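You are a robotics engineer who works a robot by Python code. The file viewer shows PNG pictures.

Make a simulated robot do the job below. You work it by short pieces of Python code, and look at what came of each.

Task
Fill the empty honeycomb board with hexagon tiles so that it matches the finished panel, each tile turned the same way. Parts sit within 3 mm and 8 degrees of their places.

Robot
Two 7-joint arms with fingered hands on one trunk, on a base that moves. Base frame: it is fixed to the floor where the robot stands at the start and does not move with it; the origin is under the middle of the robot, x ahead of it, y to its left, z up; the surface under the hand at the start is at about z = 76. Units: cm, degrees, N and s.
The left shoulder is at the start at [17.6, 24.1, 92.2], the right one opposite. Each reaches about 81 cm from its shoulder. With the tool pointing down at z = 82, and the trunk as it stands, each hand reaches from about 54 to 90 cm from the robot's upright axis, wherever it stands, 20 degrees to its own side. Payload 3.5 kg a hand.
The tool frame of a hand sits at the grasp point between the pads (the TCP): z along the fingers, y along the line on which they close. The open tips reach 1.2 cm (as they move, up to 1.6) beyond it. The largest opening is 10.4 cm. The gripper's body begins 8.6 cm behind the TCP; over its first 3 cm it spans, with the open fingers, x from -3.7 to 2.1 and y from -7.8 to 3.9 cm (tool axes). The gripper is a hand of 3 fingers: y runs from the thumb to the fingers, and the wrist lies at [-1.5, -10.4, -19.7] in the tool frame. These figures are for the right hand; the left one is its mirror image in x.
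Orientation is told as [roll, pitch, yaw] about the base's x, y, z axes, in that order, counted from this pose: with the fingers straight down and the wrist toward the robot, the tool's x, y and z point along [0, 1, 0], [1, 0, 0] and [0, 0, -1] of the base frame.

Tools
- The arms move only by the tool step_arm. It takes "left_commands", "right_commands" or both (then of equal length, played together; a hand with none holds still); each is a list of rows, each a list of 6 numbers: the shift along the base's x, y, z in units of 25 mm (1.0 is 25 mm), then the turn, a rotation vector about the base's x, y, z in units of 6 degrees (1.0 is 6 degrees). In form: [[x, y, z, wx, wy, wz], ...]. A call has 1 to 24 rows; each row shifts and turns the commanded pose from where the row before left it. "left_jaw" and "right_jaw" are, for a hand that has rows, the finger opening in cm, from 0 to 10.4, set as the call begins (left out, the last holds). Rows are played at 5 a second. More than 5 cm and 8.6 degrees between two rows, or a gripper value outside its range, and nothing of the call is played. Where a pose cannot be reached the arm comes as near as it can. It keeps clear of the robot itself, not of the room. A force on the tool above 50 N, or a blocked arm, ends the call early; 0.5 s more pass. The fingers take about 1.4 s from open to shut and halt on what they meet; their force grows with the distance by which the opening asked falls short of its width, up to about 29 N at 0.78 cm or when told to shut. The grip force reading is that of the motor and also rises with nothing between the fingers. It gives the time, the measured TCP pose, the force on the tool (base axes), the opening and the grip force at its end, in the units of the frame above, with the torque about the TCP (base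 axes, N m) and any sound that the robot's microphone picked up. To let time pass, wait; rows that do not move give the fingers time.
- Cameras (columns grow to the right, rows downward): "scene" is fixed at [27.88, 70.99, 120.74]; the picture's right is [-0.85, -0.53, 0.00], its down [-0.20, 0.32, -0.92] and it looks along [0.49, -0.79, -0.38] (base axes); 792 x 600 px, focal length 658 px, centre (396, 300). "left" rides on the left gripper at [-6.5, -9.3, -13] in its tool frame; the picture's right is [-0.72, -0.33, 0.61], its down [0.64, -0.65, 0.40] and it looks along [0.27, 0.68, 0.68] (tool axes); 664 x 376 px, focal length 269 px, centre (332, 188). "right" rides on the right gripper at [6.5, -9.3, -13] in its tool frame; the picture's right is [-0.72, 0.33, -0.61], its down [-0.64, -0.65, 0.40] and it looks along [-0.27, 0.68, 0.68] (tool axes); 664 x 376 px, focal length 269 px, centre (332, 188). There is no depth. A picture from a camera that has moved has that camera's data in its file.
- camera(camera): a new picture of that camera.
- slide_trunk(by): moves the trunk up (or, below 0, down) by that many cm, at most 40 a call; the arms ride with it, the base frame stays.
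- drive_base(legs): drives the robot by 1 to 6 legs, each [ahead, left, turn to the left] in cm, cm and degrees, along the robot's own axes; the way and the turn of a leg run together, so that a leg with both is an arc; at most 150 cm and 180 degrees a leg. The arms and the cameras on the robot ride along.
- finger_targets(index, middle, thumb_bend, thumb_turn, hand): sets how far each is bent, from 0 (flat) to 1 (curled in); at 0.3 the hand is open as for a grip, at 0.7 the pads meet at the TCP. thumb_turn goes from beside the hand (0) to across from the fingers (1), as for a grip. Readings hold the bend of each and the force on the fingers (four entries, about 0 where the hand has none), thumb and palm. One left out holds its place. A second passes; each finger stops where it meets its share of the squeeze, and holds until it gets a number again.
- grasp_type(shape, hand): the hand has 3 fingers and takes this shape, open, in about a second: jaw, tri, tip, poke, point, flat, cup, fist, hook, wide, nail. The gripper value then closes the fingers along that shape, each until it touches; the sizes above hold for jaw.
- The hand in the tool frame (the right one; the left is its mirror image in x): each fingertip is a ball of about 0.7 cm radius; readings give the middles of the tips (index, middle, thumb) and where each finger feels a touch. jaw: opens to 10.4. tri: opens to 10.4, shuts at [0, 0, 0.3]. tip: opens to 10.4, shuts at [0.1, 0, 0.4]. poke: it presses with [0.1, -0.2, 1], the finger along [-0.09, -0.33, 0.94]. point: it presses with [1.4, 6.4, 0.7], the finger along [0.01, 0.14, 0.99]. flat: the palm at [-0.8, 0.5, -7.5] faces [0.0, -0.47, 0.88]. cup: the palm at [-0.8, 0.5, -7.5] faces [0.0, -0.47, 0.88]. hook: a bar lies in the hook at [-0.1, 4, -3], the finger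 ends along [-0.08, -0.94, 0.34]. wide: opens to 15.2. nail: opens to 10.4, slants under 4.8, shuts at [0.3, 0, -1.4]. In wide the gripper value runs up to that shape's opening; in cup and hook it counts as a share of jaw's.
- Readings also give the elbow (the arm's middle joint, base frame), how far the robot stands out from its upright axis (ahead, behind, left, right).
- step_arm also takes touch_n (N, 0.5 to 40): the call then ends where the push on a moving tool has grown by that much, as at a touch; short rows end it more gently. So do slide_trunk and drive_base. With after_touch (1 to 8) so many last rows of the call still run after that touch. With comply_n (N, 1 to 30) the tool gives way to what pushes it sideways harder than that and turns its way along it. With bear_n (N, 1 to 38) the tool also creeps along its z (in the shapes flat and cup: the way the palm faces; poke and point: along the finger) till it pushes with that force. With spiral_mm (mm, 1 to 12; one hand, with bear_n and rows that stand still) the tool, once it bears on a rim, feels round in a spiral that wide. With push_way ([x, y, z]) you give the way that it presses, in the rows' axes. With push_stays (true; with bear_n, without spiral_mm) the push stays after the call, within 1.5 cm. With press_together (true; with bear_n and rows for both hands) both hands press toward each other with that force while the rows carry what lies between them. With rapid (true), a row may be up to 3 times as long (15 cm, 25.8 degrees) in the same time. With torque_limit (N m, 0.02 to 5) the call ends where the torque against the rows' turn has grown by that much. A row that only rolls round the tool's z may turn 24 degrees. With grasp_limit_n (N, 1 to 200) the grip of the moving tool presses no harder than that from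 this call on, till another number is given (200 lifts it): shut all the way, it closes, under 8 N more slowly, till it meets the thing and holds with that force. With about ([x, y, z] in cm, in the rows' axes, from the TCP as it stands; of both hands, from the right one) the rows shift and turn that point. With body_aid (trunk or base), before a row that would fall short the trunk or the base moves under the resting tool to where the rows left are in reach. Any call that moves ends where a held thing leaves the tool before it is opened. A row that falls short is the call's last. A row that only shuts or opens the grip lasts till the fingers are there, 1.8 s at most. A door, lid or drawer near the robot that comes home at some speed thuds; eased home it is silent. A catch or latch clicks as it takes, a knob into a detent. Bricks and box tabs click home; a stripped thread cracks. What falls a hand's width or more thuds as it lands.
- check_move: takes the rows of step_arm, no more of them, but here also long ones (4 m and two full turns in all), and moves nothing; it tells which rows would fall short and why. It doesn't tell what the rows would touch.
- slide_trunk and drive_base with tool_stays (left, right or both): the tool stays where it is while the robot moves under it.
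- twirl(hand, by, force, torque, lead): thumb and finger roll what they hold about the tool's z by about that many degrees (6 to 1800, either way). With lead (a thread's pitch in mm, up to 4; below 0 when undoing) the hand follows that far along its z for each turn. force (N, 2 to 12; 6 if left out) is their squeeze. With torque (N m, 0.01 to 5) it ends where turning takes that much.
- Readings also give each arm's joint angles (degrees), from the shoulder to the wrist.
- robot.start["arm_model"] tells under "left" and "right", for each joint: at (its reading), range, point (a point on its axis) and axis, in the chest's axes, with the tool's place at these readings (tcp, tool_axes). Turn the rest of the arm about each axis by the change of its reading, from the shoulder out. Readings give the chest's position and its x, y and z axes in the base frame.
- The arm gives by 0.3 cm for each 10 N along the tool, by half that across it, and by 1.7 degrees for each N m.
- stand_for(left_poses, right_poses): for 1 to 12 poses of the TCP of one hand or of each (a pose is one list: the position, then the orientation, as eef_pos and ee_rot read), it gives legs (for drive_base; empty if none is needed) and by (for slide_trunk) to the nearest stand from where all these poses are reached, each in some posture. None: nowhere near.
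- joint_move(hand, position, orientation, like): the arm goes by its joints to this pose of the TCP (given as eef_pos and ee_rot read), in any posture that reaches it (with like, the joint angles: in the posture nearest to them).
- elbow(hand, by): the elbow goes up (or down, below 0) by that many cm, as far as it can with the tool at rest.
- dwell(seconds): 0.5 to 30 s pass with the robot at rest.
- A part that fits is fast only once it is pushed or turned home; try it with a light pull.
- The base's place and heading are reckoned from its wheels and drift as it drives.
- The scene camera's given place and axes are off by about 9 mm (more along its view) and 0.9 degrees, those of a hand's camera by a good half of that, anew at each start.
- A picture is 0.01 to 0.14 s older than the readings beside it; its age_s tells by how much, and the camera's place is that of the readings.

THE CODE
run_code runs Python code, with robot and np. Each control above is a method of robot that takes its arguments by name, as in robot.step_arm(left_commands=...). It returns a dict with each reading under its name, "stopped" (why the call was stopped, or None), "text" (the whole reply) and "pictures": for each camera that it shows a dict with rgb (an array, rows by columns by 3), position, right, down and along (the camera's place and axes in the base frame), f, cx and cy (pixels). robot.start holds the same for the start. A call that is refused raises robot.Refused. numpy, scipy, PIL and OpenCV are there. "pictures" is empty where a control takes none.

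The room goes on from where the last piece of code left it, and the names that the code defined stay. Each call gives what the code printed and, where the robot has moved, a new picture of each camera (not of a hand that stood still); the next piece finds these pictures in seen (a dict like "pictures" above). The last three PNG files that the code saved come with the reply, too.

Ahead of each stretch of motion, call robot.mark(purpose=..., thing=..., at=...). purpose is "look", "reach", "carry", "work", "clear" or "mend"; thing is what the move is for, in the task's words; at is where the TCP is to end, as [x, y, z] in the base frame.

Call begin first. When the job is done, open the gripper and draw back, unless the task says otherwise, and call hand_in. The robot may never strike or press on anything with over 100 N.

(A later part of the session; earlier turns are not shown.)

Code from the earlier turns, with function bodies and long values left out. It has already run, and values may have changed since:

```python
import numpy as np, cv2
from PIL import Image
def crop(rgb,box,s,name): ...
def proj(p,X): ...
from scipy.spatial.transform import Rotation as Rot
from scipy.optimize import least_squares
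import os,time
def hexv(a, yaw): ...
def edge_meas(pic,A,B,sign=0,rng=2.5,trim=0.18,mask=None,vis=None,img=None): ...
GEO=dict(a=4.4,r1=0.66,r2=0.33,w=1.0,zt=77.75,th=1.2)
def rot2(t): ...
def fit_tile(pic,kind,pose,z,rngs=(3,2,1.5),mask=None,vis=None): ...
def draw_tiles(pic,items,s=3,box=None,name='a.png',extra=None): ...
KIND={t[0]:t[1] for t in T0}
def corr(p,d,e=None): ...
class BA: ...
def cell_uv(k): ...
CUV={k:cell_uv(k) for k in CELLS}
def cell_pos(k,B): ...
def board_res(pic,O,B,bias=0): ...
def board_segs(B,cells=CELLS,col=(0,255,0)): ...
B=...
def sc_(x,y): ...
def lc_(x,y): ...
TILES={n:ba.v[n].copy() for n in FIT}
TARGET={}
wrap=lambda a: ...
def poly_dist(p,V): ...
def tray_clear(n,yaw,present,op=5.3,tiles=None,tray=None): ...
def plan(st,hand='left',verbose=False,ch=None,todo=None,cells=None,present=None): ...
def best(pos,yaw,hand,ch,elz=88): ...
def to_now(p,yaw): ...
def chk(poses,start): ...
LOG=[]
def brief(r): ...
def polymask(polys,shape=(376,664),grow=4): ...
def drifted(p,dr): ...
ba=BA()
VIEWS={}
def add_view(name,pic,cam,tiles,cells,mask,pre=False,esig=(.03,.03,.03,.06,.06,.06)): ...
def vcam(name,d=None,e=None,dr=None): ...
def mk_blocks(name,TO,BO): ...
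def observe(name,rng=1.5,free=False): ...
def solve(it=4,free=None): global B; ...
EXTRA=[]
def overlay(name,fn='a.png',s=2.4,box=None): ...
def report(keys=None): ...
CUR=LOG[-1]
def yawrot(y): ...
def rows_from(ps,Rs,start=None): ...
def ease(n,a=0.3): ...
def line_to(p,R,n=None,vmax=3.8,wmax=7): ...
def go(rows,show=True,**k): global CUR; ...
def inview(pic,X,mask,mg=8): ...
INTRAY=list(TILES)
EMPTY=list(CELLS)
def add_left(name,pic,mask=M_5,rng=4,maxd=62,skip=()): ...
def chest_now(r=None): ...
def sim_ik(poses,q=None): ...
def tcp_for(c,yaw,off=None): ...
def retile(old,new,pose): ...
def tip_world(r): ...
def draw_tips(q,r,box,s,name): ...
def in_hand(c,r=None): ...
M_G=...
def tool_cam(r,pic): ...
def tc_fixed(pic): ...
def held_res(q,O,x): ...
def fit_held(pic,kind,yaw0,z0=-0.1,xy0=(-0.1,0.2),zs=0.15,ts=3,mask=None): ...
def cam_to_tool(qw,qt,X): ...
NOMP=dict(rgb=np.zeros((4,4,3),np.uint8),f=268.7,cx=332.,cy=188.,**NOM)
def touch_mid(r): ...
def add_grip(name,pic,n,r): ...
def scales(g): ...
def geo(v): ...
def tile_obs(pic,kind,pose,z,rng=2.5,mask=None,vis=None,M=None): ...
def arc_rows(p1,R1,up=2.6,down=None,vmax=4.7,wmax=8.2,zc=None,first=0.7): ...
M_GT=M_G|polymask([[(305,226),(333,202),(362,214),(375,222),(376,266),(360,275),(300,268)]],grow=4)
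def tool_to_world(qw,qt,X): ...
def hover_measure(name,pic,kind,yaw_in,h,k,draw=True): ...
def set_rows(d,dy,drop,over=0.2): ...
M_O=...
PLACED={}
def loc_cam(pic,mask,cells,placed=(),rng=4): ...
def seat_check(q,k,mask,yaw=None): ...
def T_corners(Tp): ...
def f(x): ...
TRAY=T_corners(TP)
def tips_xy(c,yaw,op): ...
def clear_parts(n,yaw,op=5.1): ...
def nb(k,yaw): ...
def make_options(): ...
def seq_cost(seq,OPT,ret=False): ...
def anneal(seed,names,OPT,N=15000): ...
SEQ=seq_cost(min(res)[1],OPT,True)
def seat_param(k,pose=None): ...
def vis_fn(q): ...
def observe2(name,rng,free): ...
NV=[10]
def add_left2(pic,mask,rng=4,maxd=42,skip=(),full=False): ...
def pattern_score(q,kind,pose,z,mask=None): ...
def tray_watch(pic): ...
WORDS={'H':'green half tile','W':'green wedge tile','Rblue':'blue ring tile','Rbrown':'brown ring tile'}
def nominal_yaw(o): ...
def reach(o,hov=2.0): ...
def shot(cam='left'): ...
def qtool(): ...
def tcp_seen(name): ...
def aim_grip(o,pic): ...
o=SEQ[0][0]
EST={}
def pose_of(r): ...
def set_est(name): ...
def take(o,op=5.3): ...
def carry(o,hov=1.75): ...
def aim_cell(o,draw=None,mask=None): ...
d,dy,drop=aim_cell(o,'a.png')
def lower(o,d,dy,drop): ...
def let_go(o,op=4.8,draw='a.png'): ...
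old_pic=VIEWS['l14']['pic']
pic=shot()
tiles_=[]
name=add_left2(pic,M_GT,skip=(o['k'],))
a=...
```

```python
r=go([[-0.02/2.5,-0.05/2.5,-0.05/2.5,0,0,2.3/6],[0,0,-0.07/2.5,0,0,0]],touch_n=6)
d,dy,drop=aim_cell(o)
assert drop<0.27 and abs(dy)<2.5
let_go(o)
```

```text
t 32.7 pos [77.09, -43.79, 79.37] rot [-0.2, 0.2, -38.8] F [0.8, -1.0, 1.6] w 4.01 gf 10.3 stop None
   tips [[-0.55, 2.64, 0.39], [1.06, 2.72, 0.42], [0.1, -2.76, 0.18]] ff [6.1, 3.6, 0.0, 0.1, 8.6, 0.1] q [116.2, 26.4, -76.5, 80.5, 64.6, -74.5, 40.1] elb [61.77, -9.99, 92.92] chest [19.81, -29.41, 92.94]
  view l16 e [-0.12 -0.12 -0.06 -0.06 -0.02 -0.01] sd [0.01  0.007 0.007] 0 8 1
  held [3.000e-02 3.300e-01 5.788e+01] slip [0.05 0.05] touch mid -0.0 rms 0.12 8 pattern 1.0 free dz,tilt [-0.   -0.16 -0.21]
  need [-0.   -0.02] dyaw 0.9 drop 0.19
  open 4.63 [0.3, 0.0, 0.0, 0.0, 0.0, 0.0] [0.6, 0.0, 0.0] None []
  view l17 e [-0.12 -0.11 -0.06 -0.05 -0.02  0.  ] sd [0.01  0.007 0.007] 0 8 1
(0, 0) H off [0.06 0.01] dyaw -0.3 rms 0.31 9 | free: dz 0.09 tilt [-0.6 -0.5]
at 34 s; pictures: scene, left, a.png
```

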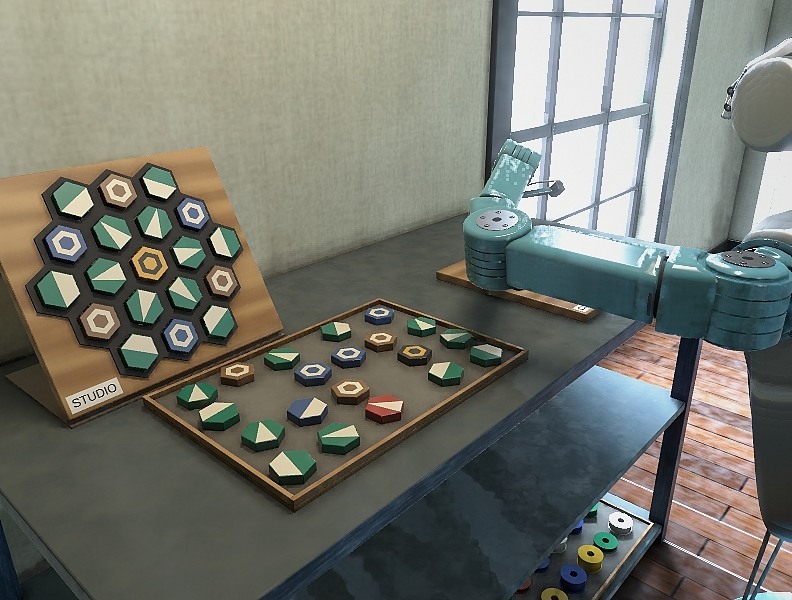

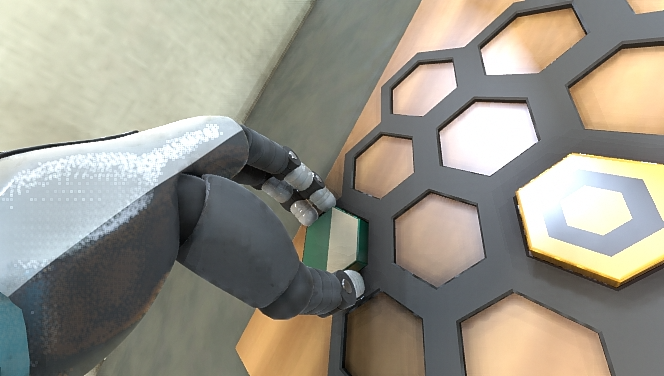

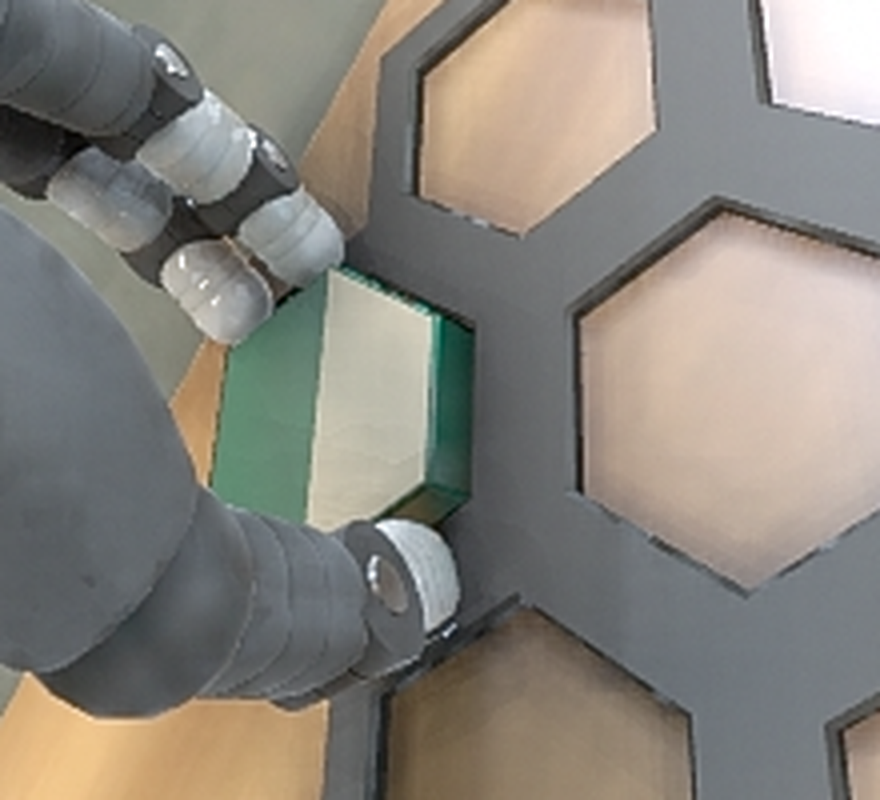

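```python
CMD=np.zeros(3); ERR=[]
def go(rows,show=True,**k):
    global CUR,CMD
    r=robot.step_arm(left_commands=np.array(rows).tolist(),**k); CUR=r; LOG.append(r); CMD=CMD+np.array(rows)[:,:3].sum(0)*2.5
    if show: print('  t',r['t'],'pos',r['left_eef_pos'],'rot',r['left_ee_rot'],'F',r['left_force'],'w',r['left_grip_width'],'elbow',r['left_elbow'],'stop',r['stopped'])
    snd=[l for l in r['text'].split('\n') if any(w in l for w in ('sound','heard','thud','click','short'))]
    if snd: print('  NOTE',snd)
    return r
def set_est(name):
    P,yw,U=tcp_seen(name); Rm=Rot.from_rotvec(np.cross([0,0,1],U))*yawrot(yw); EST.update(t=CUR['t'],p=P,R=Rm); ERR.append((name,P-CMD))
def profile(n,tight=False):
    up,dn=([.35,.75],[.75,.4,.12]) if tight else ([.2,.5,.8],[.85,.6,.33,.1])
    v=np.ones(n)
    for i,a in enumerate(up[:n]): v[i]=min(v[i],a)
    for i,a in enumerate(dn[::-1][:n]): v[n-1-i]=min(v[n-1-i],a)
    return np.cumsum(v)/v.sum()
def arc_rows(p1,R1,up=3.0,zc=83.2,fin=(0.85,0.4),**kw):
    p0,r0=pose_of(CUR); p1=np.array(p1,float); w=(R1*r0.inv()).as_rotvec(degrees=True); pe=p1+[0,0,sum(fin)]
    for tight,lift in ((False,(0.6,up*.7)),(True,(0.6,up*.7)),(True,(up*.65,))):
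        pre=[p0+[0,0,z] for z in lift]; pa=pre[-1]; n=5
        while True:
            s=profile(n,tight); tt=np.arange(1,n+1)/n
            z=pa[2]+(pe[2]-pa[2])*tt+max(0.6,zc-(pa[2]+pe[2])/2)*np.abs(np.sin(np.pi*tt))**0.6
            P=np.c_[pa[:2]+(p1[:2]-pa[:2])*s[:,None],z]; P[-1]=pe
            if np.linalg.norm(np.diff(np.vstack([pa,P]),axis=0),axis=1).max()<=4.95 and np.diff(np.r_[0,s]).max()*np.linalg.norm(w)<=8.4: break
            n+=1
        if len(pre)+n+len(fin)<=24: break
    post=[pe-[0,0,z] for z in np.cumsum(fin)]
    return rows_from(pre+list(P)+post,[r0]*len(pre)+[Rot.from_rotvec(w*t,degrees=True)*r0 for t in s]+[R1]*len(post))
def lower(o,d,dy,drop):
    h=o['h']; left=0.14-(-h[2]-0.14)
    dz=drop-left; U=tcp_seen('l%d'%NV[0])[2]; lev=-np.degrees(np.cross([0,0,1],U))
    fr=[.12,.33,.3,.17,.08]; rows=[[0,0,-dz*f/2.5,0,0,0] for f in fr]; rows[0][:2]=d/2.5; rows[0][3:]=[lev[0]/6,lev[1]/6,dy/6]
    r=go(rows,touch_n=5,show=False); print('  lowered',r['left_eef_pos'],r['left_force'],r['left_finger forces'],r['stopped'])
    d,dy,drop=aim_cell(o)
    assert drop<0.28 and np.linalg.norm(d)<0.15 and abs(dy)<2.6,'not in the opening'
def cycle(i,op=5.3,rel=4.8):
    global o
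    o=SEQ[i][0]; print(o['n'],'->',o['k']); bad=tray_watch(shot('scene')); assert o['n'] not in bad or o.get('seen_ok'),'look first'
    reach(o,hov=1.6); aim_grip(o,shot()); set_est('l%d'%NV[0]); take(o,op); carry(o,hov=0.85); lower(o,*aim_cell(o)); let_go(o,rel)
    print('  track',[np.round(e-ERR[-4][1],2).tolist() for n_,e in ERR[-5:]])
cycle(1)
```

```text
U1 -> (1, 0)
  tray (scene camera): changed or hidden: []
  t 37.2 pos [82.2, -11.8, 79.85] rot [-0.1, -0.2, -39.3] F [-0.1, 0.1, 0.1] w 4.79 elbow [53.62, 12.46, 91.74] stop None
  tile U1 shift [-0.15  0.09 -1.06] rms 0.14 27 pattern 1.0 [80, 95, 119]
  view l18 e [ 0.15 -0.07 -0.01 -0.06  0.   -0.05] sd [0.019 0.02  0.022] 3 0 0
  correction [ 0.03  0.03 -1.68] -0.9 tilt [-0.06  0.26]
  down [82.12, -11.9, 78.06] [-0.7, 0.3, -0.2] [0.0, 0.0, 0.0, 0.0, 0.0, 0.1] None
  grip w 4.03 f 9.6 [5.7, 3.8, 0.1, 0.1, 9.4, 0.0] [[-0.6, 2.27, 0.41], [1.11, 2.23, 0.37], [0.01, -2.19, 0.36]] [-0.3, -0.2, 0.7]
  view l19 e [-0.03 -0.08  0.03 -0.01  0.05  0.  ] sd [0.016 0.019 0.028] 2 0 0
  in hand [ 0.01  0.28 -0.08] 60.4 touch mid 0.03 moved [ 0.09 -0.06  0.24]
  t 43.2 pos [72.42, -39.75, 80.07] rot [-0.1, -0.1, -40.3] F [-0.1, -0.2, -1.1] w 3.91 elbow [61.54, -4.82, 92.94] stop None
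  view l20 e [-0.05  0.06 -0.02 -0.07  0.05  0.1 ] sd [0.008 0.008 0.009] 0 11 1
  held [-2.00e-02  2.80e-01  6.02e+01] slip [-0.03 -0.  ] touch mid 0.03 rms 0.3 26 pattern 1.0 free dz,tilt [ 0.13 -2.2  -0.51]
  need [ 0.   -0.07] dyaw 0.1 drop 0.84
  lowered [72.37, -39.99, 79.45] [-0.3, -1.2, 0.6] [5.4, 3.6, 0.0, 0.0, 9.9, 0.0] None
  view l21 e [-0.13  0.    0.04 -0.05 -0.05 -0.07] sd [0.008 0.007 0.008] 0 11 1
  held [-2.000e-02  2.800e-01  6.033e+01] slip [-0.03 -0.  ] touch mid -0.1 rms 0.29 26 pattern 1.0 free dz,tilt [ 0.13 -2.11 -0.61]
  need [-0.04  0.03] dyaw -0.0 drop 0.24
  open 4.71 [0.0, 1.0, 0.0, 0.0, 0.0, 0.0] [-1.2, 1.5, 1.5] [None, [1.15, 4.14, 0.48], None] []
  view l22 e [-0.12  0.02  0.03 -0.06 -0.05 -0.06] sd [0.008 0.007 0.007] 0 11 1
(1, 0) Rblue off [ 0.08 -0.01] dyaw -1.2 rms 0.29 26 | free: dz 0.16 tilt [0.5 0.2]
  track [[0.06, 0.04, 0.03], [0.0, 0.0, 0.0], [0.02, 0.05, -0.01], [0.06, 0.02, 0.03], [0.07, 0.06, 0.04]]
at 46 s; pictures: scene, left, a.png
```

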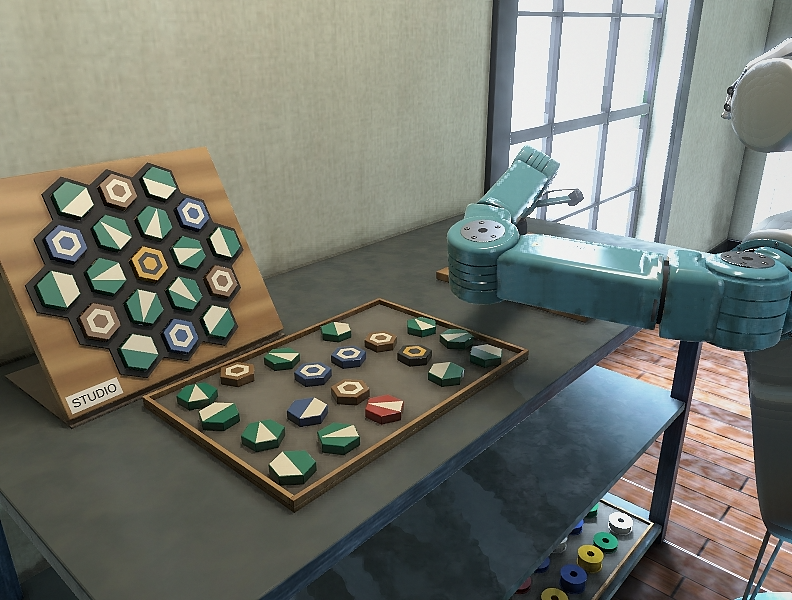

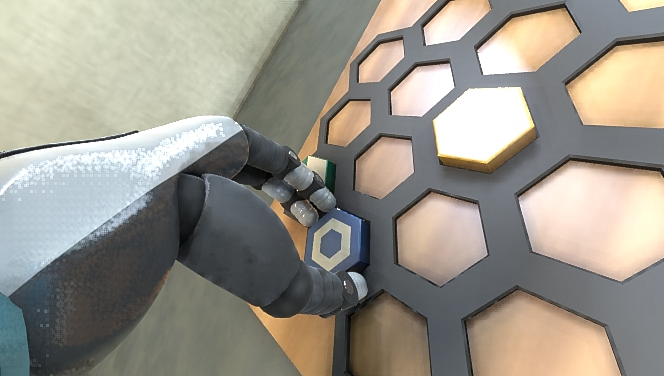

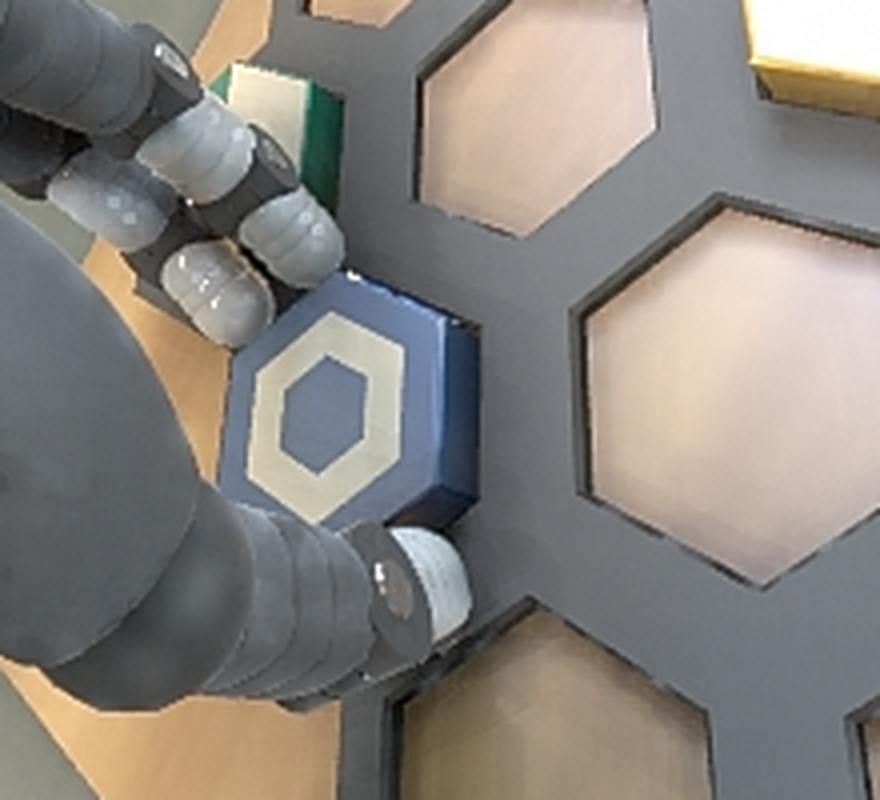

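```python
a=np.hstack([VIEWS[v]['pic']['rgb'][135:245,270:370] for v in ('l21','l22')])
Image.fromarray((255*(a/255.)**0.65).astype(np.uint8)).resize((a.shape[1]*7,a.shape[0]*7),Image.LANCZOS).save('a.png')
for r_ in LOG[-3:]: print(r_['left_fingertips'],r_.get('left_touch'),r_['left_finger forces'])
def finger_discs(c,yaw,op,off=(-0.02,0.25)):
    y=rot2(yaw)@[1,0]; x=rot2(yaw)@[0,1]; hw=(op+1.5)/2; c=np.array(c)-y*off[0]-x*off[1]
    return [(c-.6*x+y*(hw-.06+.15),.7,'i'),(c+1.1*x+y*(hw-.06+.4),.7,'m'),(c+1.1*x+y*(hw-.06),.7,'m'),(c-y*(hw+.06+.1),.82,'t')]
def clear_parts(n,yaw,op=5.1,off=(-0.02,0.25),verbose=False):
    D=finger_discs(TILES[n][:2],yaw,op,off); out={'rim':min((poly_dist(p,TRAY)-0.55-r_+.05,w) for p,r_,w in D)}
    for m in INTRAY:
        if m!=n and np.linalg.norm(TILES[m][:2]-TILES[n][:2])<9:
            out[m]=min((poly_dist(p,TILES[m][:2]+hexv(4.4,TILES[m][2]))-r_,w) for p,r_,w in D)
    return out if verbose else {m:v[0] for m,v in out.items()}
def seq_cost(seq,OPT,ret=False):
    gone=set(); full=set(PLACED); tot=0; out=[]; yp=-40
    for i,(n,k) in enumerate(seq):
        bo=None;bc=1e3
        for o_ in OPT[n,k]:
            cl=min(v for m,v in o_['cl'].items() if m not in gone); nf,nt=o_['nf'] in full,o_['nt'] in full
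            c=o_['c']+60*max(0,.2-cl)**2+4*max(0,.35-cl)+2.0*nt+1.6*nf+8*(nf and nt)+max(0,abs(o_['y1']-yp)-70)/25
            if c<bc: bc,bo,bcl=c,o_,cl
        tot+=bc+0.006*i*(CUV[k]@[1,.6]); gone.add(n); full.add(k)
        if bo: yp=bo['y2']; out.append((bo,bcl,bo['nf'] in full,bo['nt'] in full))
    return out if ret else tot
def replan(ns=6):
    global SEQ
    names,OPT=make_options(); res=[anneal(s,names,OPT,20000) for s in range(ns)]; print([round(float(r_[0]),1) for r_ in res])
    SEQ=seq_cost(min(res)[1],OPT,True)
    for i,(o_,cl,nf,nt) in enumerate(SEQ): print(i,o_['n'],o_['k'],round(o_['y1']),round(o_['y2']),np.round(o_['m']),'clear',round(cl,2),'nbr f/t',nf,nt,{m:(round(float(v[0]),2),v[1]) for m,v in clear_parts(o_['n'],o_['y1'],verbose=True).items() if v[0]<.5})
print(solve(2)); report(['geo','B','dleft','zp']); replan()
```

```text
[[-0.77, 2.63, 0.33], [1.16, 2.73, 0.42], [0.01, -2.76, 0.29]] [[-0.73, 2.25, 0.4], [1.04, 2.2, 0.38], [0.03, -2.17, 0.29]] [5.4, 3.8, 0.0, 0.0, 9.1, 0.1]
[[-0.77, 2.63, 0.33], [1.16, 2.73, 0.42], [0.01, -2.76, 0.29]] [[-0.67, 2.23, 0.42], [1.14, 2.18, 0.41], [0.03, -2.41, 0.39]] [5.4, 3.6, 0.0, 0.0, 9.9, 0.0]
[[-0.64, 3.01, 0.45], [1.04, 3.08, 0.32], [0.01, -3.19, 0.29]] [None, [1.15, 4.14, 0.48], None] [0.0, 1.0, 0.0, 0.0, 0.0, 0.0]
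(3680, np.float64(0.09612637723048663))
geo [ 4.307  0.698  0.396  0.986 77.937  4.419  4.232] [0.006 0.001 0.001 0.004 0.125 0.006 0.006]
B [ 65.635 -47.817  -9.961  78.061   6.202   4.52    0.286] [0.039 0.041 0.045 0.124 0.004 0.004 0.004]
dleft [ 0.364  0.117  0.16  -0.121  0.04   0.335] [0.083 0.06  0.088 0.034 0.028 0.035]
zp [79.064] [0.124]
[101.2, 101.2, 100.9, 101.2, 101.1, 101.2]
0 W2 (1, 1) -46 -40 [26. 44.] clear 0.44 nbr f/t False False {'rim': (0.44, 'm')}
1 B1 (0, 1) 42 20 [36. 17.] clear 0.2 nbr f/t False False {'rim': (0.2, 'i')}
2 U3 (1, 3) -45 -40 [51. 25.] clear 1.47 nbr f/t False False {}
3 W5 (1, 2) -29 -40 [27. 38.] clear 0.42 nbr f/t False True {'W6': (0.42, 't')}
4 H6 (2, 0) -100 -100 [28. 47.] clear 0.36 nbr f/t False False {'rim': (0.36, 'm')}
5 H5 (4, 2) -46 -40 [19. 32.] clear 0.24 nbr f/t False False {'rim': (0.43, 't'), 'XD': (0.24, 'm')}
6 H3 (0, 2) 44 -40 [25. 26.] clear 0.43 nbr f/t False True {'rim': (0.43, 'i')}
7 H4 (2, 4) -54 -40 [23. 21.] clear -0.06 nbr f/t False False {'rim': (-0.06, 't')}
8 W3 (2, 3) 22 -40 [39. 34.] clear 1.03 nbr f/t True False {}
9 B2 (3, 3) -103 -100 [25. 34.] clear 3.66 nbr f/t False False {'U3': (0.26, 't')}
10 U2 (4, 1) -46 -40 [45. 26.] clear 1.37 nbr f/t False False {}
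11 W1 (3, 2) 22 -100 [26. 45.] clear 0.57 nbr f/t True False {}
12 W4 (2, 1) -70 -40 [27. 36.] clear 1.29 nbr f/t True False {}
13 H1 (4, 0) -3 -40 [32. 15.] clear 1.39 nbr f/t False False {'W1': (-0.32, 'i')}
14 W6 (3, 1) -5 -100 [ 7. 45.] clear 1.82 nbr f/t True False {'W5': (0.07, 'i')}
15 B3 (3, 0) -66 -40 [36. 21.] clear 1.53 nbr f/t True False {}
at 46 s; pictures: a.png
```

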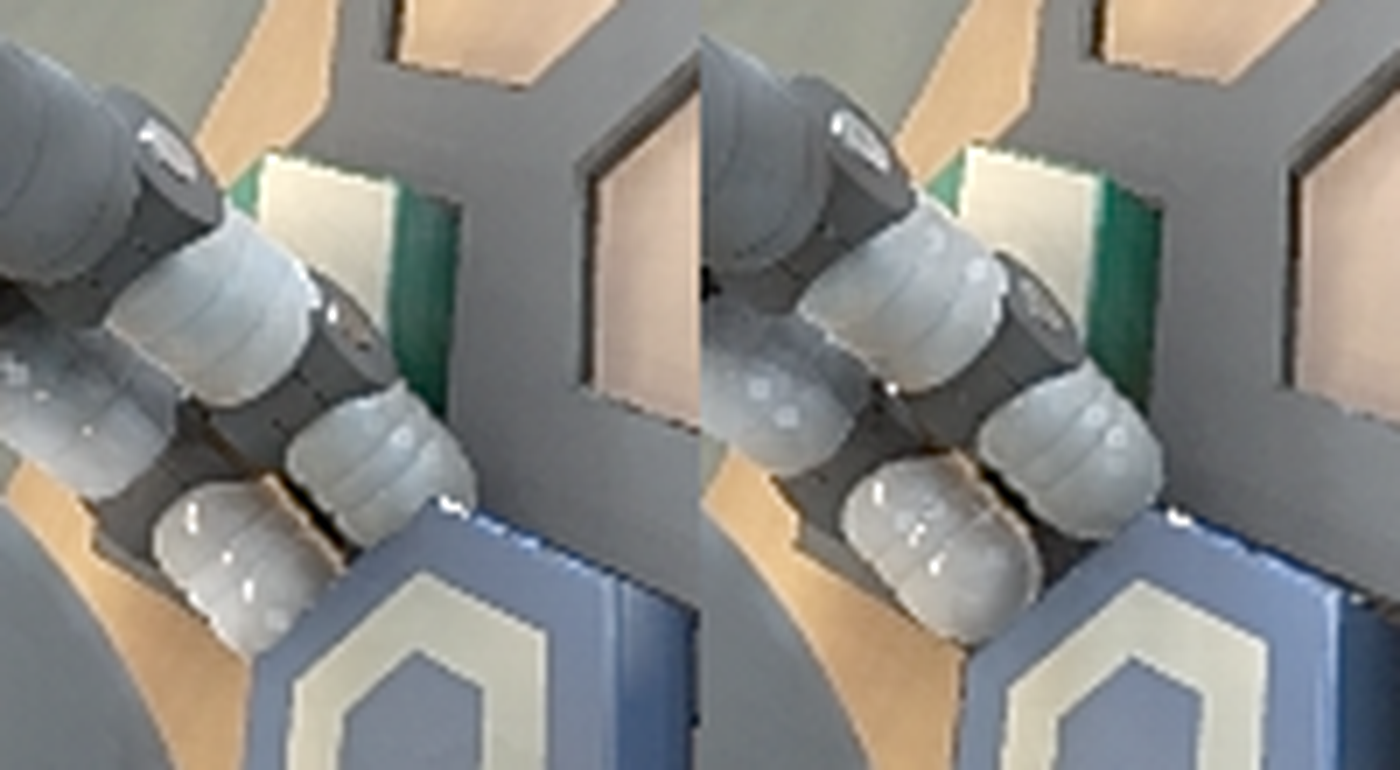

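```python
def thickness(view,n):
    q=vcam(view); t=ba.v[n]; V=t[:2]+hexv(4.4,t[2]); out=[]
    for i in range(6):
        A,Bq=V[i],V[(i+1)%6]; o_=(A+Bq)/2-t[:2]; v=q['position'][:2]-(A+Bq)/2
        if o_@v/2.2<7: continue
        z=GEO['zt']-1.22; m=edge_meas(q,np.r_[A,z],np.r_[Bq,z],0,2.5,mask=VIEWS[view]['mask'])
        for tt,u,nr,w in (m or []):
            X=A+(Bq-A)*tt; a,b=proj(q,[*X,z]),proj(q,[*X,z-.1]); out.append(1.22+.1*((u-a)@nr)/((b-a)@nr))
    return np.round(out,2)
for v,n in (('l4','H6'),('l4','H5'),('l4','W6'),('l4','Yb'),('l11','W2'),('l11','B1'),('l11','H2'),('l3','H6')): print(v,n,thickness(v,n))
ZGRIP=78.14; ZSET=79.31; OFF=np.array([-0.04,0.22])
def reach(o,hov=1.6,shift=0.):
    n=o['n']; y1=nominal_yaw(o); g=tcp_for(TILES[n],y1,o.get('off'))
    robot.mark(purpose='reach',thing=WORDS[KIND[n]],at=[float(g[0]),float(g[1]),ZGRIP])
    rows=arc_rows([*g,ZGRIP+hov],yawrot(y1),up=2.7,zc=83.0); assert len(rows)<=24,len(rows)
    s=rot2(CUR['left_ee_rot'][2])@[shift/2.5,0]; rows[0,:2]+=s; rows[-3,:2]-=s
    tx=robot.check_move(left_commands=rows.tolist())['text']; assert tx.startswith('every row is in reach'),tx
    return go(rows)
def take(o,op=5.3):
    name='l%d'%NV[0]; n=o['n']; P,yw,U=tcp_seen(name); y1=nominal_yaw(o)
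    d=np.r_[tcp_for(TILES[n],y1,o.get('off')),ZGRIP]-P; dy=float(wrap(y1-yw)); lev=-np.degrees(np.cross([0,0,1],U))
    fr=[.15,.27,.28,.2,.1]; rows=[[0,0,d[2]*f/2.5,0,0,0] for f in fr]; rows[0][:2]=d[:2]/2.5; rows[0][3:]=[lev[0]/6,lev[1]/6,dy/6]
    r=go(rows,left_jaw=op,touch_n=5,show=False); print('  down',r['left_eef_pos'],r['left_force'],r['left_finger forces'],r.get('left_touch'),r['stopped']); assert not r['stopped'] and max(r['left_finger forces'])<2.5
    grip(o)
def grip(o):
    n=o['n']; r=go([[0,0,0,0,0,0]],left_jaw=0,grasp_limit_n=10,show=False)
    print('  grip w',r['left_grip_width'],'f',r['left_grip_force'],r['left_finger forces'],r.get('left_touch'),r['left_force'])
    assert 3.7<r['left_grip_width']<4.3 and r['left_grip_force']>7 and all(t is not None for t in r['left_touch']),'grip'
    pic=shot(); new=n+'g'; retile(n,new,TILES[n]); name=add_left2(pic,M_G); ym=touch_mid(r)
    EXTRA.append((['dleft','e'+name,new,'geo'],lambda d,e,t,g: np.array([(cam_to_tool(vcam(name,d,e),corr(NOMP,d),[t[0],t[1],g[4]])[0]-ym)/0.04*0.22])))
    solve(2,['e'+name,new]); INTRAY.remove(new); set_est(name)
    h=cam_to_tool(vcam(name),qtool(),[*TILES[new][:2],GEO['zt']]); yin=float(wrap(TILES[new][2]-tcp_seen(name)[1]))
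    print('  in hand',np.round(h,2),round(yin,1),'touch mid',round(ym,2),'moved',np.round(TILES[new]-TILES[n],2),'z',round(EST['p'][2],2))
    o.update(h=h,yin=yin,gview=name,gname=new,ym=ym)
def lower(o,d,dy,drop):
    P,yw,U=tcp_seen('l%d'%NV[0]); dz=min(P[2]-ZSET,drop-0.04); lev=-np.degrees(np.cross([0,0,1],U))
    fr=[.12,.33,.3,.17,.08]; rows=[[0,0,-dz*f/2.5,0,0,0] for f in fr]; rows[0][:2]=d/2.5; rows[0][3:]=[lev[0]/6,lev[1]/6,dy/6]
    r=go(rows,touch_n=5,show=False); print('  lowered',r['left_eef_pos'],r['left_force'],r['left_finger forces'],r.get('left_touch'),r['stopped'])
    d,dy,drop=aim_cell(o)
    assert drop<0.28 and np.linalg.norm(d)<0.15 and abs(dy)<2.6,'not in the opening'
SHIFT=[-0.1]
def cycle(i,op=5.2):
    global o
    o,cl,nf,nt=SEQ[i]; print(o['n'],'->',o['k'],'neighbour at fingers/thumb',nf,nt); bad=tray_watch(shot('scene')); assert o['n'] not in bad or o.get('seen_ok'),'look first'
    reach(o,shift=SHIFT[0]); aim_grip(o,shot()); set_est('l%d'%NV[0]); take(o,op); finish(i)
def finish(i):
    o,cl,nf,nt=SEQ[i]; carry(o,hov=0.85); lower(o,*aim_cell(o)); let_go(o,4.55 if nf or nt else 4.8); SHIFT[0]=-0.06 if nf else 0.04 if nt else 0
    print('  track',[np.round(e-ERR[-4][1],2).tolist() for n_,e in ERR[-5:]])
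cycle(0,5.1)
```

```text
l4 H6 [1.18 1.18 1.24 1.23]
l4 H5 [1.18 1.17]
l4 W6 [1.18 1.19 1.21 1.22 1.19 1.19]
l4 Yb [1.2  1.32 1.3 ]
l11 W2 [1.18 1.19]
l11 B1 [1.21 1.2  1.22 1.2 ]
l11 H2 [1.2  1.18]
l3 H6 [1.18 1.17 1.2  1.21]
W2 -> (1, 1) neighbour at fingers/thumb False False
  tray (scene camera): changed or hidden: []
  t 49.8 pos [85.97, 8.12, 79.74] rot [-0.2, 0.4, -45.8] F [0.6, -0.4, 0.2] w 4.8 elbow [53.12, 13.18, 92.84] stop None
  tile W2 shift [-0.17  0.07  0.3 ] rms 0.13 13 pattern 1.0 [61, 120, 89]
  view l23 e [ 0.16 -0.06  0.01  0.02 -0.02 -0.08] sd [0.013 0.011 0.01 ] 6 0 0
  correction [-0.06  0.03 -1.63] 0.0 tilt [ 0.42 -0.17]
  down [85.97, 8.2, 78.2] [0.0, 0.1, 0.0] [0.0, 0.0, 0.1, 0.0, 0.0, 0.0] None None
  grip w 4.02 f 9.7 [5.7, 3.0, 0.0, 0.0, 8.5, 0.0] [[-0.56, 2.29, 0.4], [1.11, 2.25, 0.23], [-0.01, -2.21, 0.34]] [0.2, 0.3, -0.4]
  view l24 e [ 0.16 -0.08 -0.06  0.01  0.04 -0.01] sd [0.01  0.009 0.009] 6 0 0
  in hand [ 0.03  0.14 -0.22] 60.6 touch mid 0.03 moved [ 0.09 -0.1   0.58] z 78.16
  t 56.6 pos [71.08, -45.77, 80.23] rot [-0.1, -0.2, -40.7] F [0.2, -0.4, -0.8] w 3.96 elbow [61.51, -10.66, 93.42] stop None
  view l25 e [ 0.    0.04  0.01  0.04 -0.08 -0.04] sd [0.008 0.008 0.007] 0 10 2
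  held [-1.000e-02  1.700e-01  5.963e+01] slip [-0.04  0.03] touch mid -0.01 rms 0.24 10 pattern 1.0 free dz,tilt [0.08 1.18 1.67]
  need [ 0.23 -0.05] dyaw 1.0 drop 0.96
  lowered [71.51, -45.88, 79.38] [-1.6, 0.6, 2.6] [7.6, 2.8, 0.0, 0.0, 8.7, 0.1] [[-0.7, 2.42, 0.56], [1.08, 2.17, 0.21], [0.11, -2.19, 0.2]] None
  view l26 e [-0.07  0.01 -0.07 -0.08  0.    0.05] sd [0.007 0.006 0.006] 0 10 2
  held [-2.000e-02  1.600e-01  5.956e+01] slip [-0.06  0.02] touch mid 0.05 rms 0.1 10 pattern 1.0 free dz,tilt [0.02 0.13 0.74]
  need [-0.05 -0.01] dyaw 0.1 drop 0.15
  open 4.76 [2.0, 0.0, 0.0, 0.0, 0.1, 0.1] [-0.9, 1.3, 2.1] [[-1.01, 3.27, 1.24], None, None] []
  view l27 e [-0.06  0.01 -0.07 -0.07  0.02  0.04] sd [0.007 0.006 0.006] 0 10 2
(1, 1) W off [0.06 0.03] dyaw 0.1 rms 0.19 11 | free: dz 0.13 tilt [1.  1.2]
  track [[-0.1, -0.01, -0.02], [0.0, 0.0, 0.0], [-0.21, 0.0, 0.11], [-0.14, 0.01, 0.14], [-0.15, 0.0, 0.13]]
at 59 s; pictures: scene, left, a.png
```

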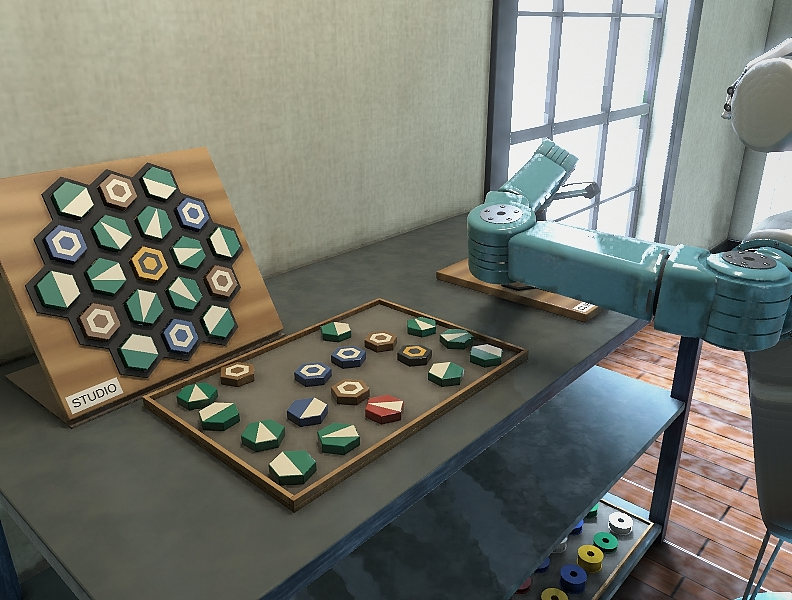

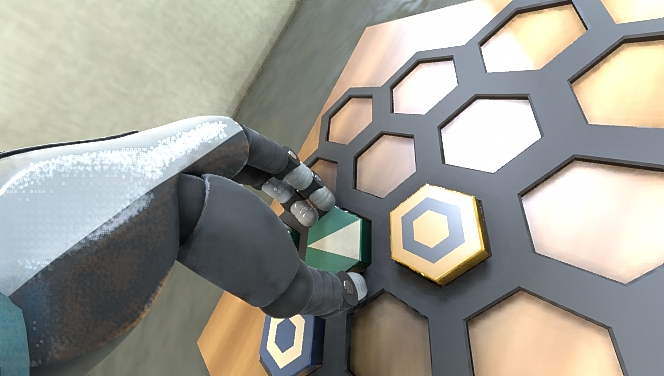

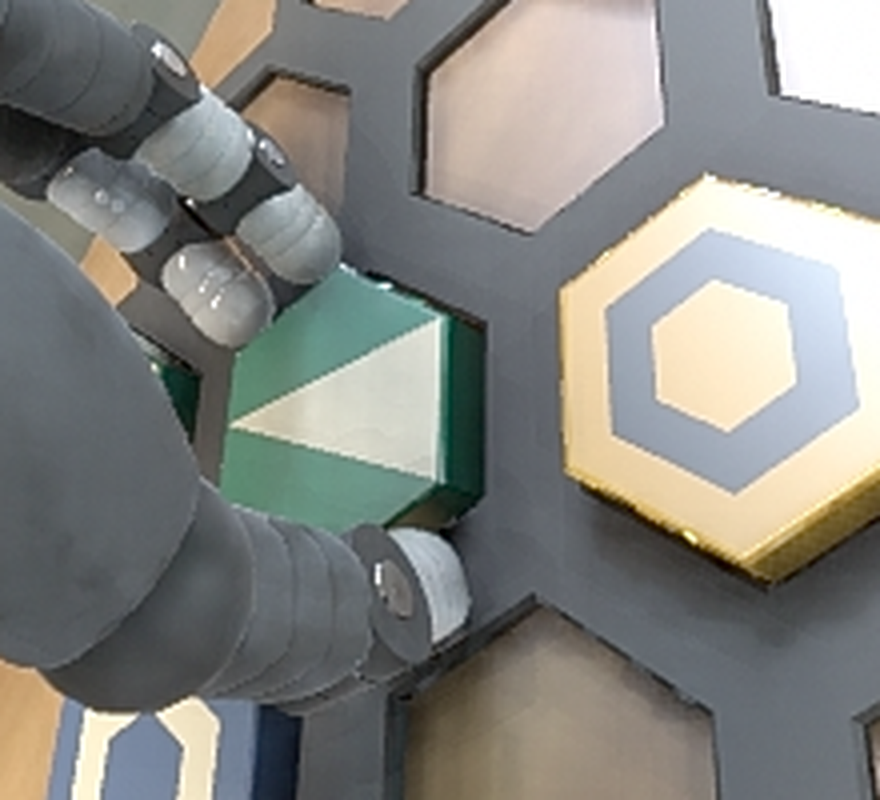

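```python
ZSET=79.345
def seat_check(q,k,mask,yaw=None):
    kind=TARGET[k][0]; zt=ba.v['zp'][0]; c=cell_pos(k,B); y0=B[2]+TARGET[k][1]
    pose,e,O=fit_tile(q,kind,[*c,y0],zt,(4,2,1.5),mask)
    if len(O)<6: print(k,'not seen'); return
    f=lambda x: np.r_[held_res(q,O,x)/0.2,(x[3]-zt)/.3,x[4:]/5]
    x=least_squares(f,np.r_[pose,zt,0,0],loss='soft_l1').x
    print('  seat',k,kind,'off',np.round(pose[:2]-c,2),'dyaw',round(pose[2]-y0,1),'rms',round(e,2),len(O),'| free: dz',round(x[3]-zt,2),'tilt',np.round(x[4:],1),'pattern',pattern_score(q,kind,pose,zt,mask))
    return pose
JAW=[4.8]
def choose_op(o):
    y1=nominal_yaw(o); best_=None
    for op in [JAW[0]]+[x for x in (4.87,5.0,5.12,5.25) if x>=JAW[0]+.31]:
        for oy in np.arange(-.16,.12,.02):
          for ox in (.12,.22,.3):
            inner=(op+1.5)/2-.7-2.2-abs(oy+.06); outer=min(clear_parts(o['n'],y1,op,(oy,ox)).values())
            sc=min(inner,outer+.05,.33)-.1*abs(oy+.04)-.15*abs(ox-.22)-.01*op
            if best_ is None or sc>best_[0]: best_=(sc,op,oy,ox,inner,outer)
    o['off']=np.array(best_[2:4]); print('  opening',np.round(best_[1:],2)); return best_[1]
def take(o,op):
    name='l%d'%NV[0]; n=o['n']; P,yw,U=tcp_seen(name); y1=nominal_yaw(o)
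    d=np.r_[tcp_for(TILES[n],y1,o.get('off')),ZGRIP]-P; dy=float(wrap(y1-yw)); lev=-np.degrees(np.cross([0,0,1],U))
    fr=[.15,.27,.28,.2,.1]; rows=[[0,0,d[2]*f/2.5,0,0,0] for f in fr]; rows[0][:2]=d[:2]/2.5; rows[0][3:]=[lev[0]/6,lev[1]/6,dy/6]
    r=go(rows,touch_n=5,show=False,**({} if op==JAW[0] else dict(left_jaw=op))); print('  down',r['left_eef_pos'],r['left_force'],r['left_finger forces'],r.get('left_touch'),r['stopped']); assert not r['stopped'] and max(r['left_finger forces'])<2.5
    grip(o)
def cycle(i):
    global o
    o,cl,nf,nt=SEQ[i]; print(o['n'],'->',o['k'],'neighbour at fingers/thumb',nf,nt); bad=tray_watch(shot('scene')); assert o['n'] not in bad or o.get('seen_ok'),'look first'
    op=choose_op(o); reach(o,shift=SHIFT[0]); aim_grip(o,shot()); set_est('l%d'%NV[0]); take(o,op); finish(i)
def finish(i):
    o,cl,nf,nt=SEQ[i]; carry(o,hov=0.9); lower(o,*aim_cell(o)); release(i)
def release(i):
    o,cl,nf,nt=SEQ[i]; JAW[0]=4.55 if nf or nt else 4.8; SHIFT[0]=-0.06 if nf else 0.04 if nt else 0; let_go(o,JAW[0])
    print('  track',[np.round(e-ERR[-4][1],2).tolist() for n_,e in ERR[-5:]])
cycle(1)
```

```text
B1 -> (0, 1) neighbour at fingers/thumb False False
  tray (scene camera): changed or hidden: []
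  opening [ 5.12 -0.04  0.12  0.39  0.3 ]
  t 63.8 pos [88.46, 14.71, 79.61] rot [-0.4, 0.1, 43.0] F [1.2, -0.1, -0.2] w 4.87 elbow [52.65, 13.22, 92.72] stop None
  tile B1 shift [ 0.08 -0.03 -0.24] rms 0.13 29 pattern 1.0 [93, 76, 55]
  view l28 e [-0.06  0.04 -0.02  0.01  0.02  0.02] sd [0.025 0.032 0.041] 1 0 0
  correction [ 0.02  0.   -1.57] -0.3 tilt [-0.28  0.24]
  down [88.39, 14.79, 78.15] [-0.9, 0.0, 0.5] [0.1, 0.0, 0.0, 0.0, 0.0, 0.1] None None
  grip w 3.95 f 10.1 [5.8, 3.5, 0.0, 0.0, 9.3, 0.0] [[-0.61, 2.14, 0.38], [1.14, 2.24, 0.43], [0.07, -2.2, 0.3]] [-0.3, -0.2, 0.0]
  view l29 e [ 0.09  0.06 -0.03  0.01 -0.03 -0.04] sd [0.036 0.053 0.038] 2 0 0
  in hand [-0.02  0.13 -0.23] -59.3 touch mid -0.0 moved [0.03 0.01 0.52] z 78.16
  t 71.3 pos [76.31, -49.75, 79.91] rot [0.1, 0.4, 19.2] F [0.1, 0.5, -1.8] w 3.86 elbow [55.51, -26.34, 96.69] stop None
  view l30 e [-0.05  0.07 -0.08 -0.04  0.05  0.11] sd [0.018 0.011 0.014] 0 3 2
  held [-3.000e-02  8.000e-02 -6.072e+01] slip [-0.02 -0.05] touch mid -0.01 rms 0.17 26 pattern 1.0 free dz,tilt [0.11 0.19 1.03]
  need [-0.01  0.  ] dyaw 1.4 drop 0.68
  lowered [76.41, -49.93, 79.63] [-0.1, 0.0, -1.1] [6.5, 2.7, 0.0, 0.0, 9.2, 0.0] [[-0.59, 2.08, 0.42], [1.1, 2.1, 0.45], [-0.11, -2.3, 0.3]] None
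  view l31 e [ 0.03  0.15 -0.06 -0.05  0.04  0.06] sd [0.018 0.01  0.014] 0 3 2
  held [ -0.07   0.06 -58.6 ] slip [-0.05 -0.07] touch mid -0.1 rms 0.16 26 pattern 1.0 free dz,tilt [ 0.08 -0.36  0.44]
  need [0.03 0.09] dyaw -2.0 drop 0.35
Traceback (most recent call last):
  File "code47", line 36, in <module>
    cycle(1)
    ~~~~~^^^
  File "code47", line 30, in cycle
    op=choose_op(o); reach(o,shift=SHIFT[0]); aim_grip(o,shot()); set_est('l%d'%NV[0]); take(o,op); finish(i)
                                                                                                    ~~~~~~^^^
  File "code47", line 32, in finish
    o,cl,nf,nt=SEQ[i]; carry(o,hov=0.9); lower(o,*aim_cell(o)); release(i)
                                         ~~~~~^^^^^^^^^^^^^^^^
  File "code46", line 41, in lower
    assert drop<0.28 and np.linalg.norm(d)<0.15 and abs(dy)<2.6,'not in the opening'
           ^^^^^^^^^^^^^^^^^^^^^^^^^^^^^^^^^^^^^^^^^^^^^^^^^^^^
AssertionError: not in the opening
at 73 s; pictures: scene, left
```

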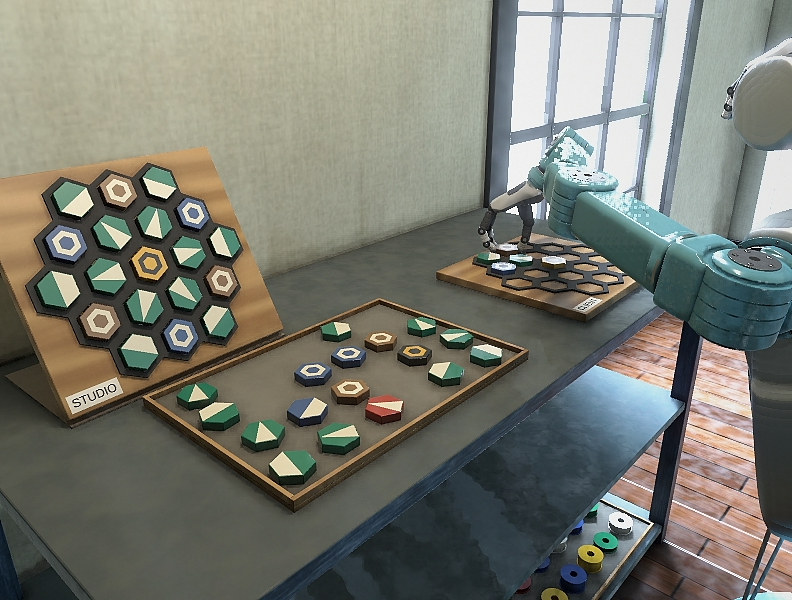

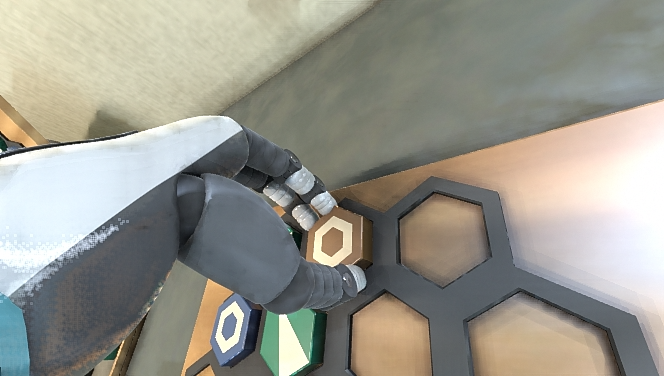

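```python
d,dy,drop=aim_cell(o,'a.png')
print([(n_,np.round(e-ERR[-4][1],2).tolist()) for n_,e in ERR[-7:]])
for r_ in LOG[-5:]: print(r_['t'],r_['left_eef_pos'],r_['left_ee_rot'],r_['chest position'],r_['left_joint angles'])
```

```text
view l32 e [ 0.03  0.14 -0.06 -0.05  0.04  0.06] sd [0.018 0.01  0.014] 0 3 2
  held [ -0.07   0.06 -58.63] slip [-0.05 -0.07] touch mid -0.1 rms 0.16 26 pattern 1.0 free dz,tilt [ 0.08 -0.35  0.44]
  need [0.03 0.09] dyaw -1.9 drop 0.35
[('l26', [0.02, 0.02, 0.11]), ('l27', [0.01, 0.02, 0.1]), ('l28', [-0.02, 0.01, -0.02]), ('l29', [0.0, 0.0, 0.0]), ('l30', [0.01, 0.05, -0.22]), ('l31', [0.01, -0.01, -0.02]), ('l32', [0.01, -0.01, -0.02])]
63.8 [88.46, 14.71, 79.61] [-0.4, 0.1, 43.0] [19.68, -29.24, 93.32] [112.3, 74.7, -70.9, 66.4, 51.9, -83.3, 56.2]
65.3 [88.39, 14.79, 78.15] [0.0, -0.1, 42.4] [19.68, -29.24, 93.32] [110.2, 75.1, -71.3, 67.0, 52.1, -81.5, 57.0]
66.6 [88.4, 14.78, 78.15] [0.0, -0.1, 42.4] [19.68, -29.24, 93.32] [110.2, 75.1, -71.3, 67.0, 52.1, -81.4, 57.0]
71.3 [76.31, -49.75, 79.91] [0.1, 0.4, 19.2] [19.79, -29.32, 93.11] [124.0, -6.7, -88.9, 41.7, 58.3, -96.6, 88.3]
72.5 [76.41, -49.93, 79.63] [-0.2, -0.2, 20.6] [19.79, -29.32, 93.11] [123.6, -7.0, -89.1, 41.8, 57.7, -96.8, 90.1]
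at 73 s; pictures: a.png
```

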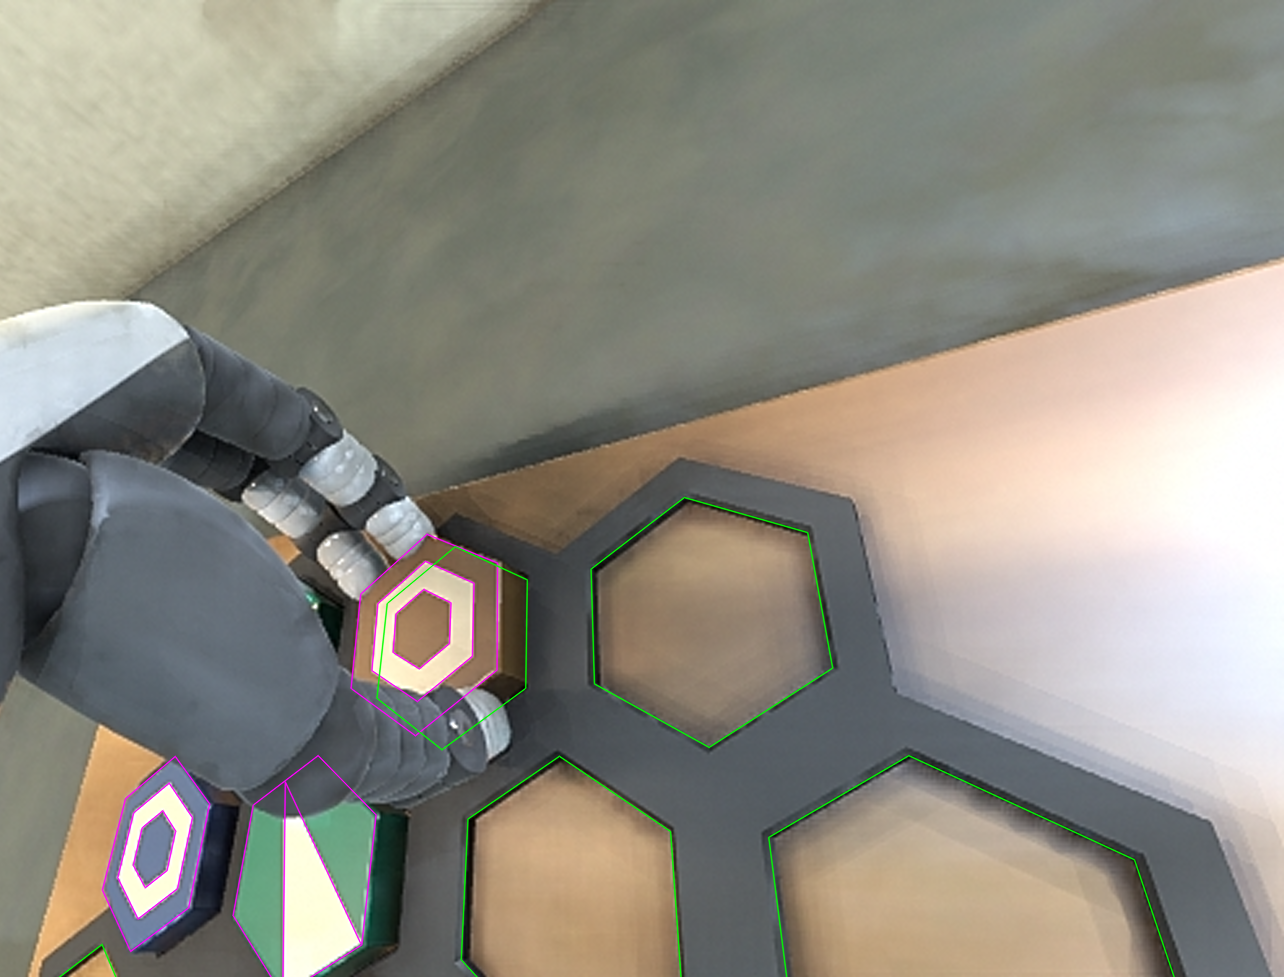

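```python
E_=np.array([e for n_,e in ERR]); print([(n_,np.round(e-np.median(E_,0),2).tolist()) for n_,e in ERR])
P=tcp_seen('l%d'%NV[0])[0]; dz=P[2]-ZSET
r=go([[d[0]/2.5,d[1]*.8/2.5,-dz*.3/2.5,0,0,-1.3/6],[0,0,-dz*.45/2.5,0,0,0],[0,0,-dz*.25/2.5,0,0,0]],touch_n=5)
d,dy,drop=aim_cell(o); assert drop<0.28 and np.linalg.norm(d)<.15 and abs(dy)<2.6
release(1)
```

```text
[('l18', [-0.02, -0.0, 0.03]), ('l19', [-0.07, -0.04, -0.01]), ('l20', [-0.05, 0.01, -0.02]), ('l21', [-0.01, -0.02, 0.02]), ('l22', [-0.0, 0.02, 0.04]), ('l23', [0.06, -0.0, -0.03]), ('l24', [0.16, 0.0, -0.01]), ('l25', [-0.06, 0.01, 0.1]), ('l26', [0.02, 0.01, 0.13]), ('l27', [0.01, 0.01, 0.12]), ('l28', [-0.02, 0.0, -0.0]), ('l29', [0.0, -0.01, 0.02]), ('l30', [0.01, 0.04, -0.2]), ('l31', [0.01, -0.02, 0.0]), ('l32', [0.01, -0.02, -0.0])]
  t 73.4 pos [76.35, -49.67, 79.43] rot [-0.3, -0.2, 19.7] F [-0.1, 0.0, -0.7] w 3.9 elbow [55.68, -25.85, 96.15] stop None
  view l33 e [ 0.11 -0.    0.01 -0.07  0.02  0.02] sd [0.017 0.009 0.012] 0 3 2
  held [-6.000e-02  5.000e-02 -5.852e+01] slip [-0.04 -0.07] touch mid -0.03 rms 0.18 26 pattern 1.0 free dz,tilt [ 0.1  -0.48  0.49]
  need [-0.   -0.03] dyaw -1.1 drop 0.15
  open 4.72 [0.1, 0.0, 0.0, 0.0, 0.0, 0.1] [0.6, 0.0, 1.1] None []
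  view l34 e [ 0.11 -0.    0.01 -0.09  0.04  0.02] sd [0.017 0.01  0.013] 0 3 2
  seat (0, 1) Rbrown off [-0.04 -0.01] dyaw 1.0 rms 0.16 28 | free: dz 0.03 tilt [-0.2  0.3] pattern (1.0, [151, 117, 87])
  track [[-0.0, 0.06, -0.2], [0.0, 0.0, 0.0], [0.0, 0.0, -0.0], [-0.01, 0.05, 0.01], [-0.03, 0.04, -0.01]]
at 75 s; pictures: scene, left, a.png
```

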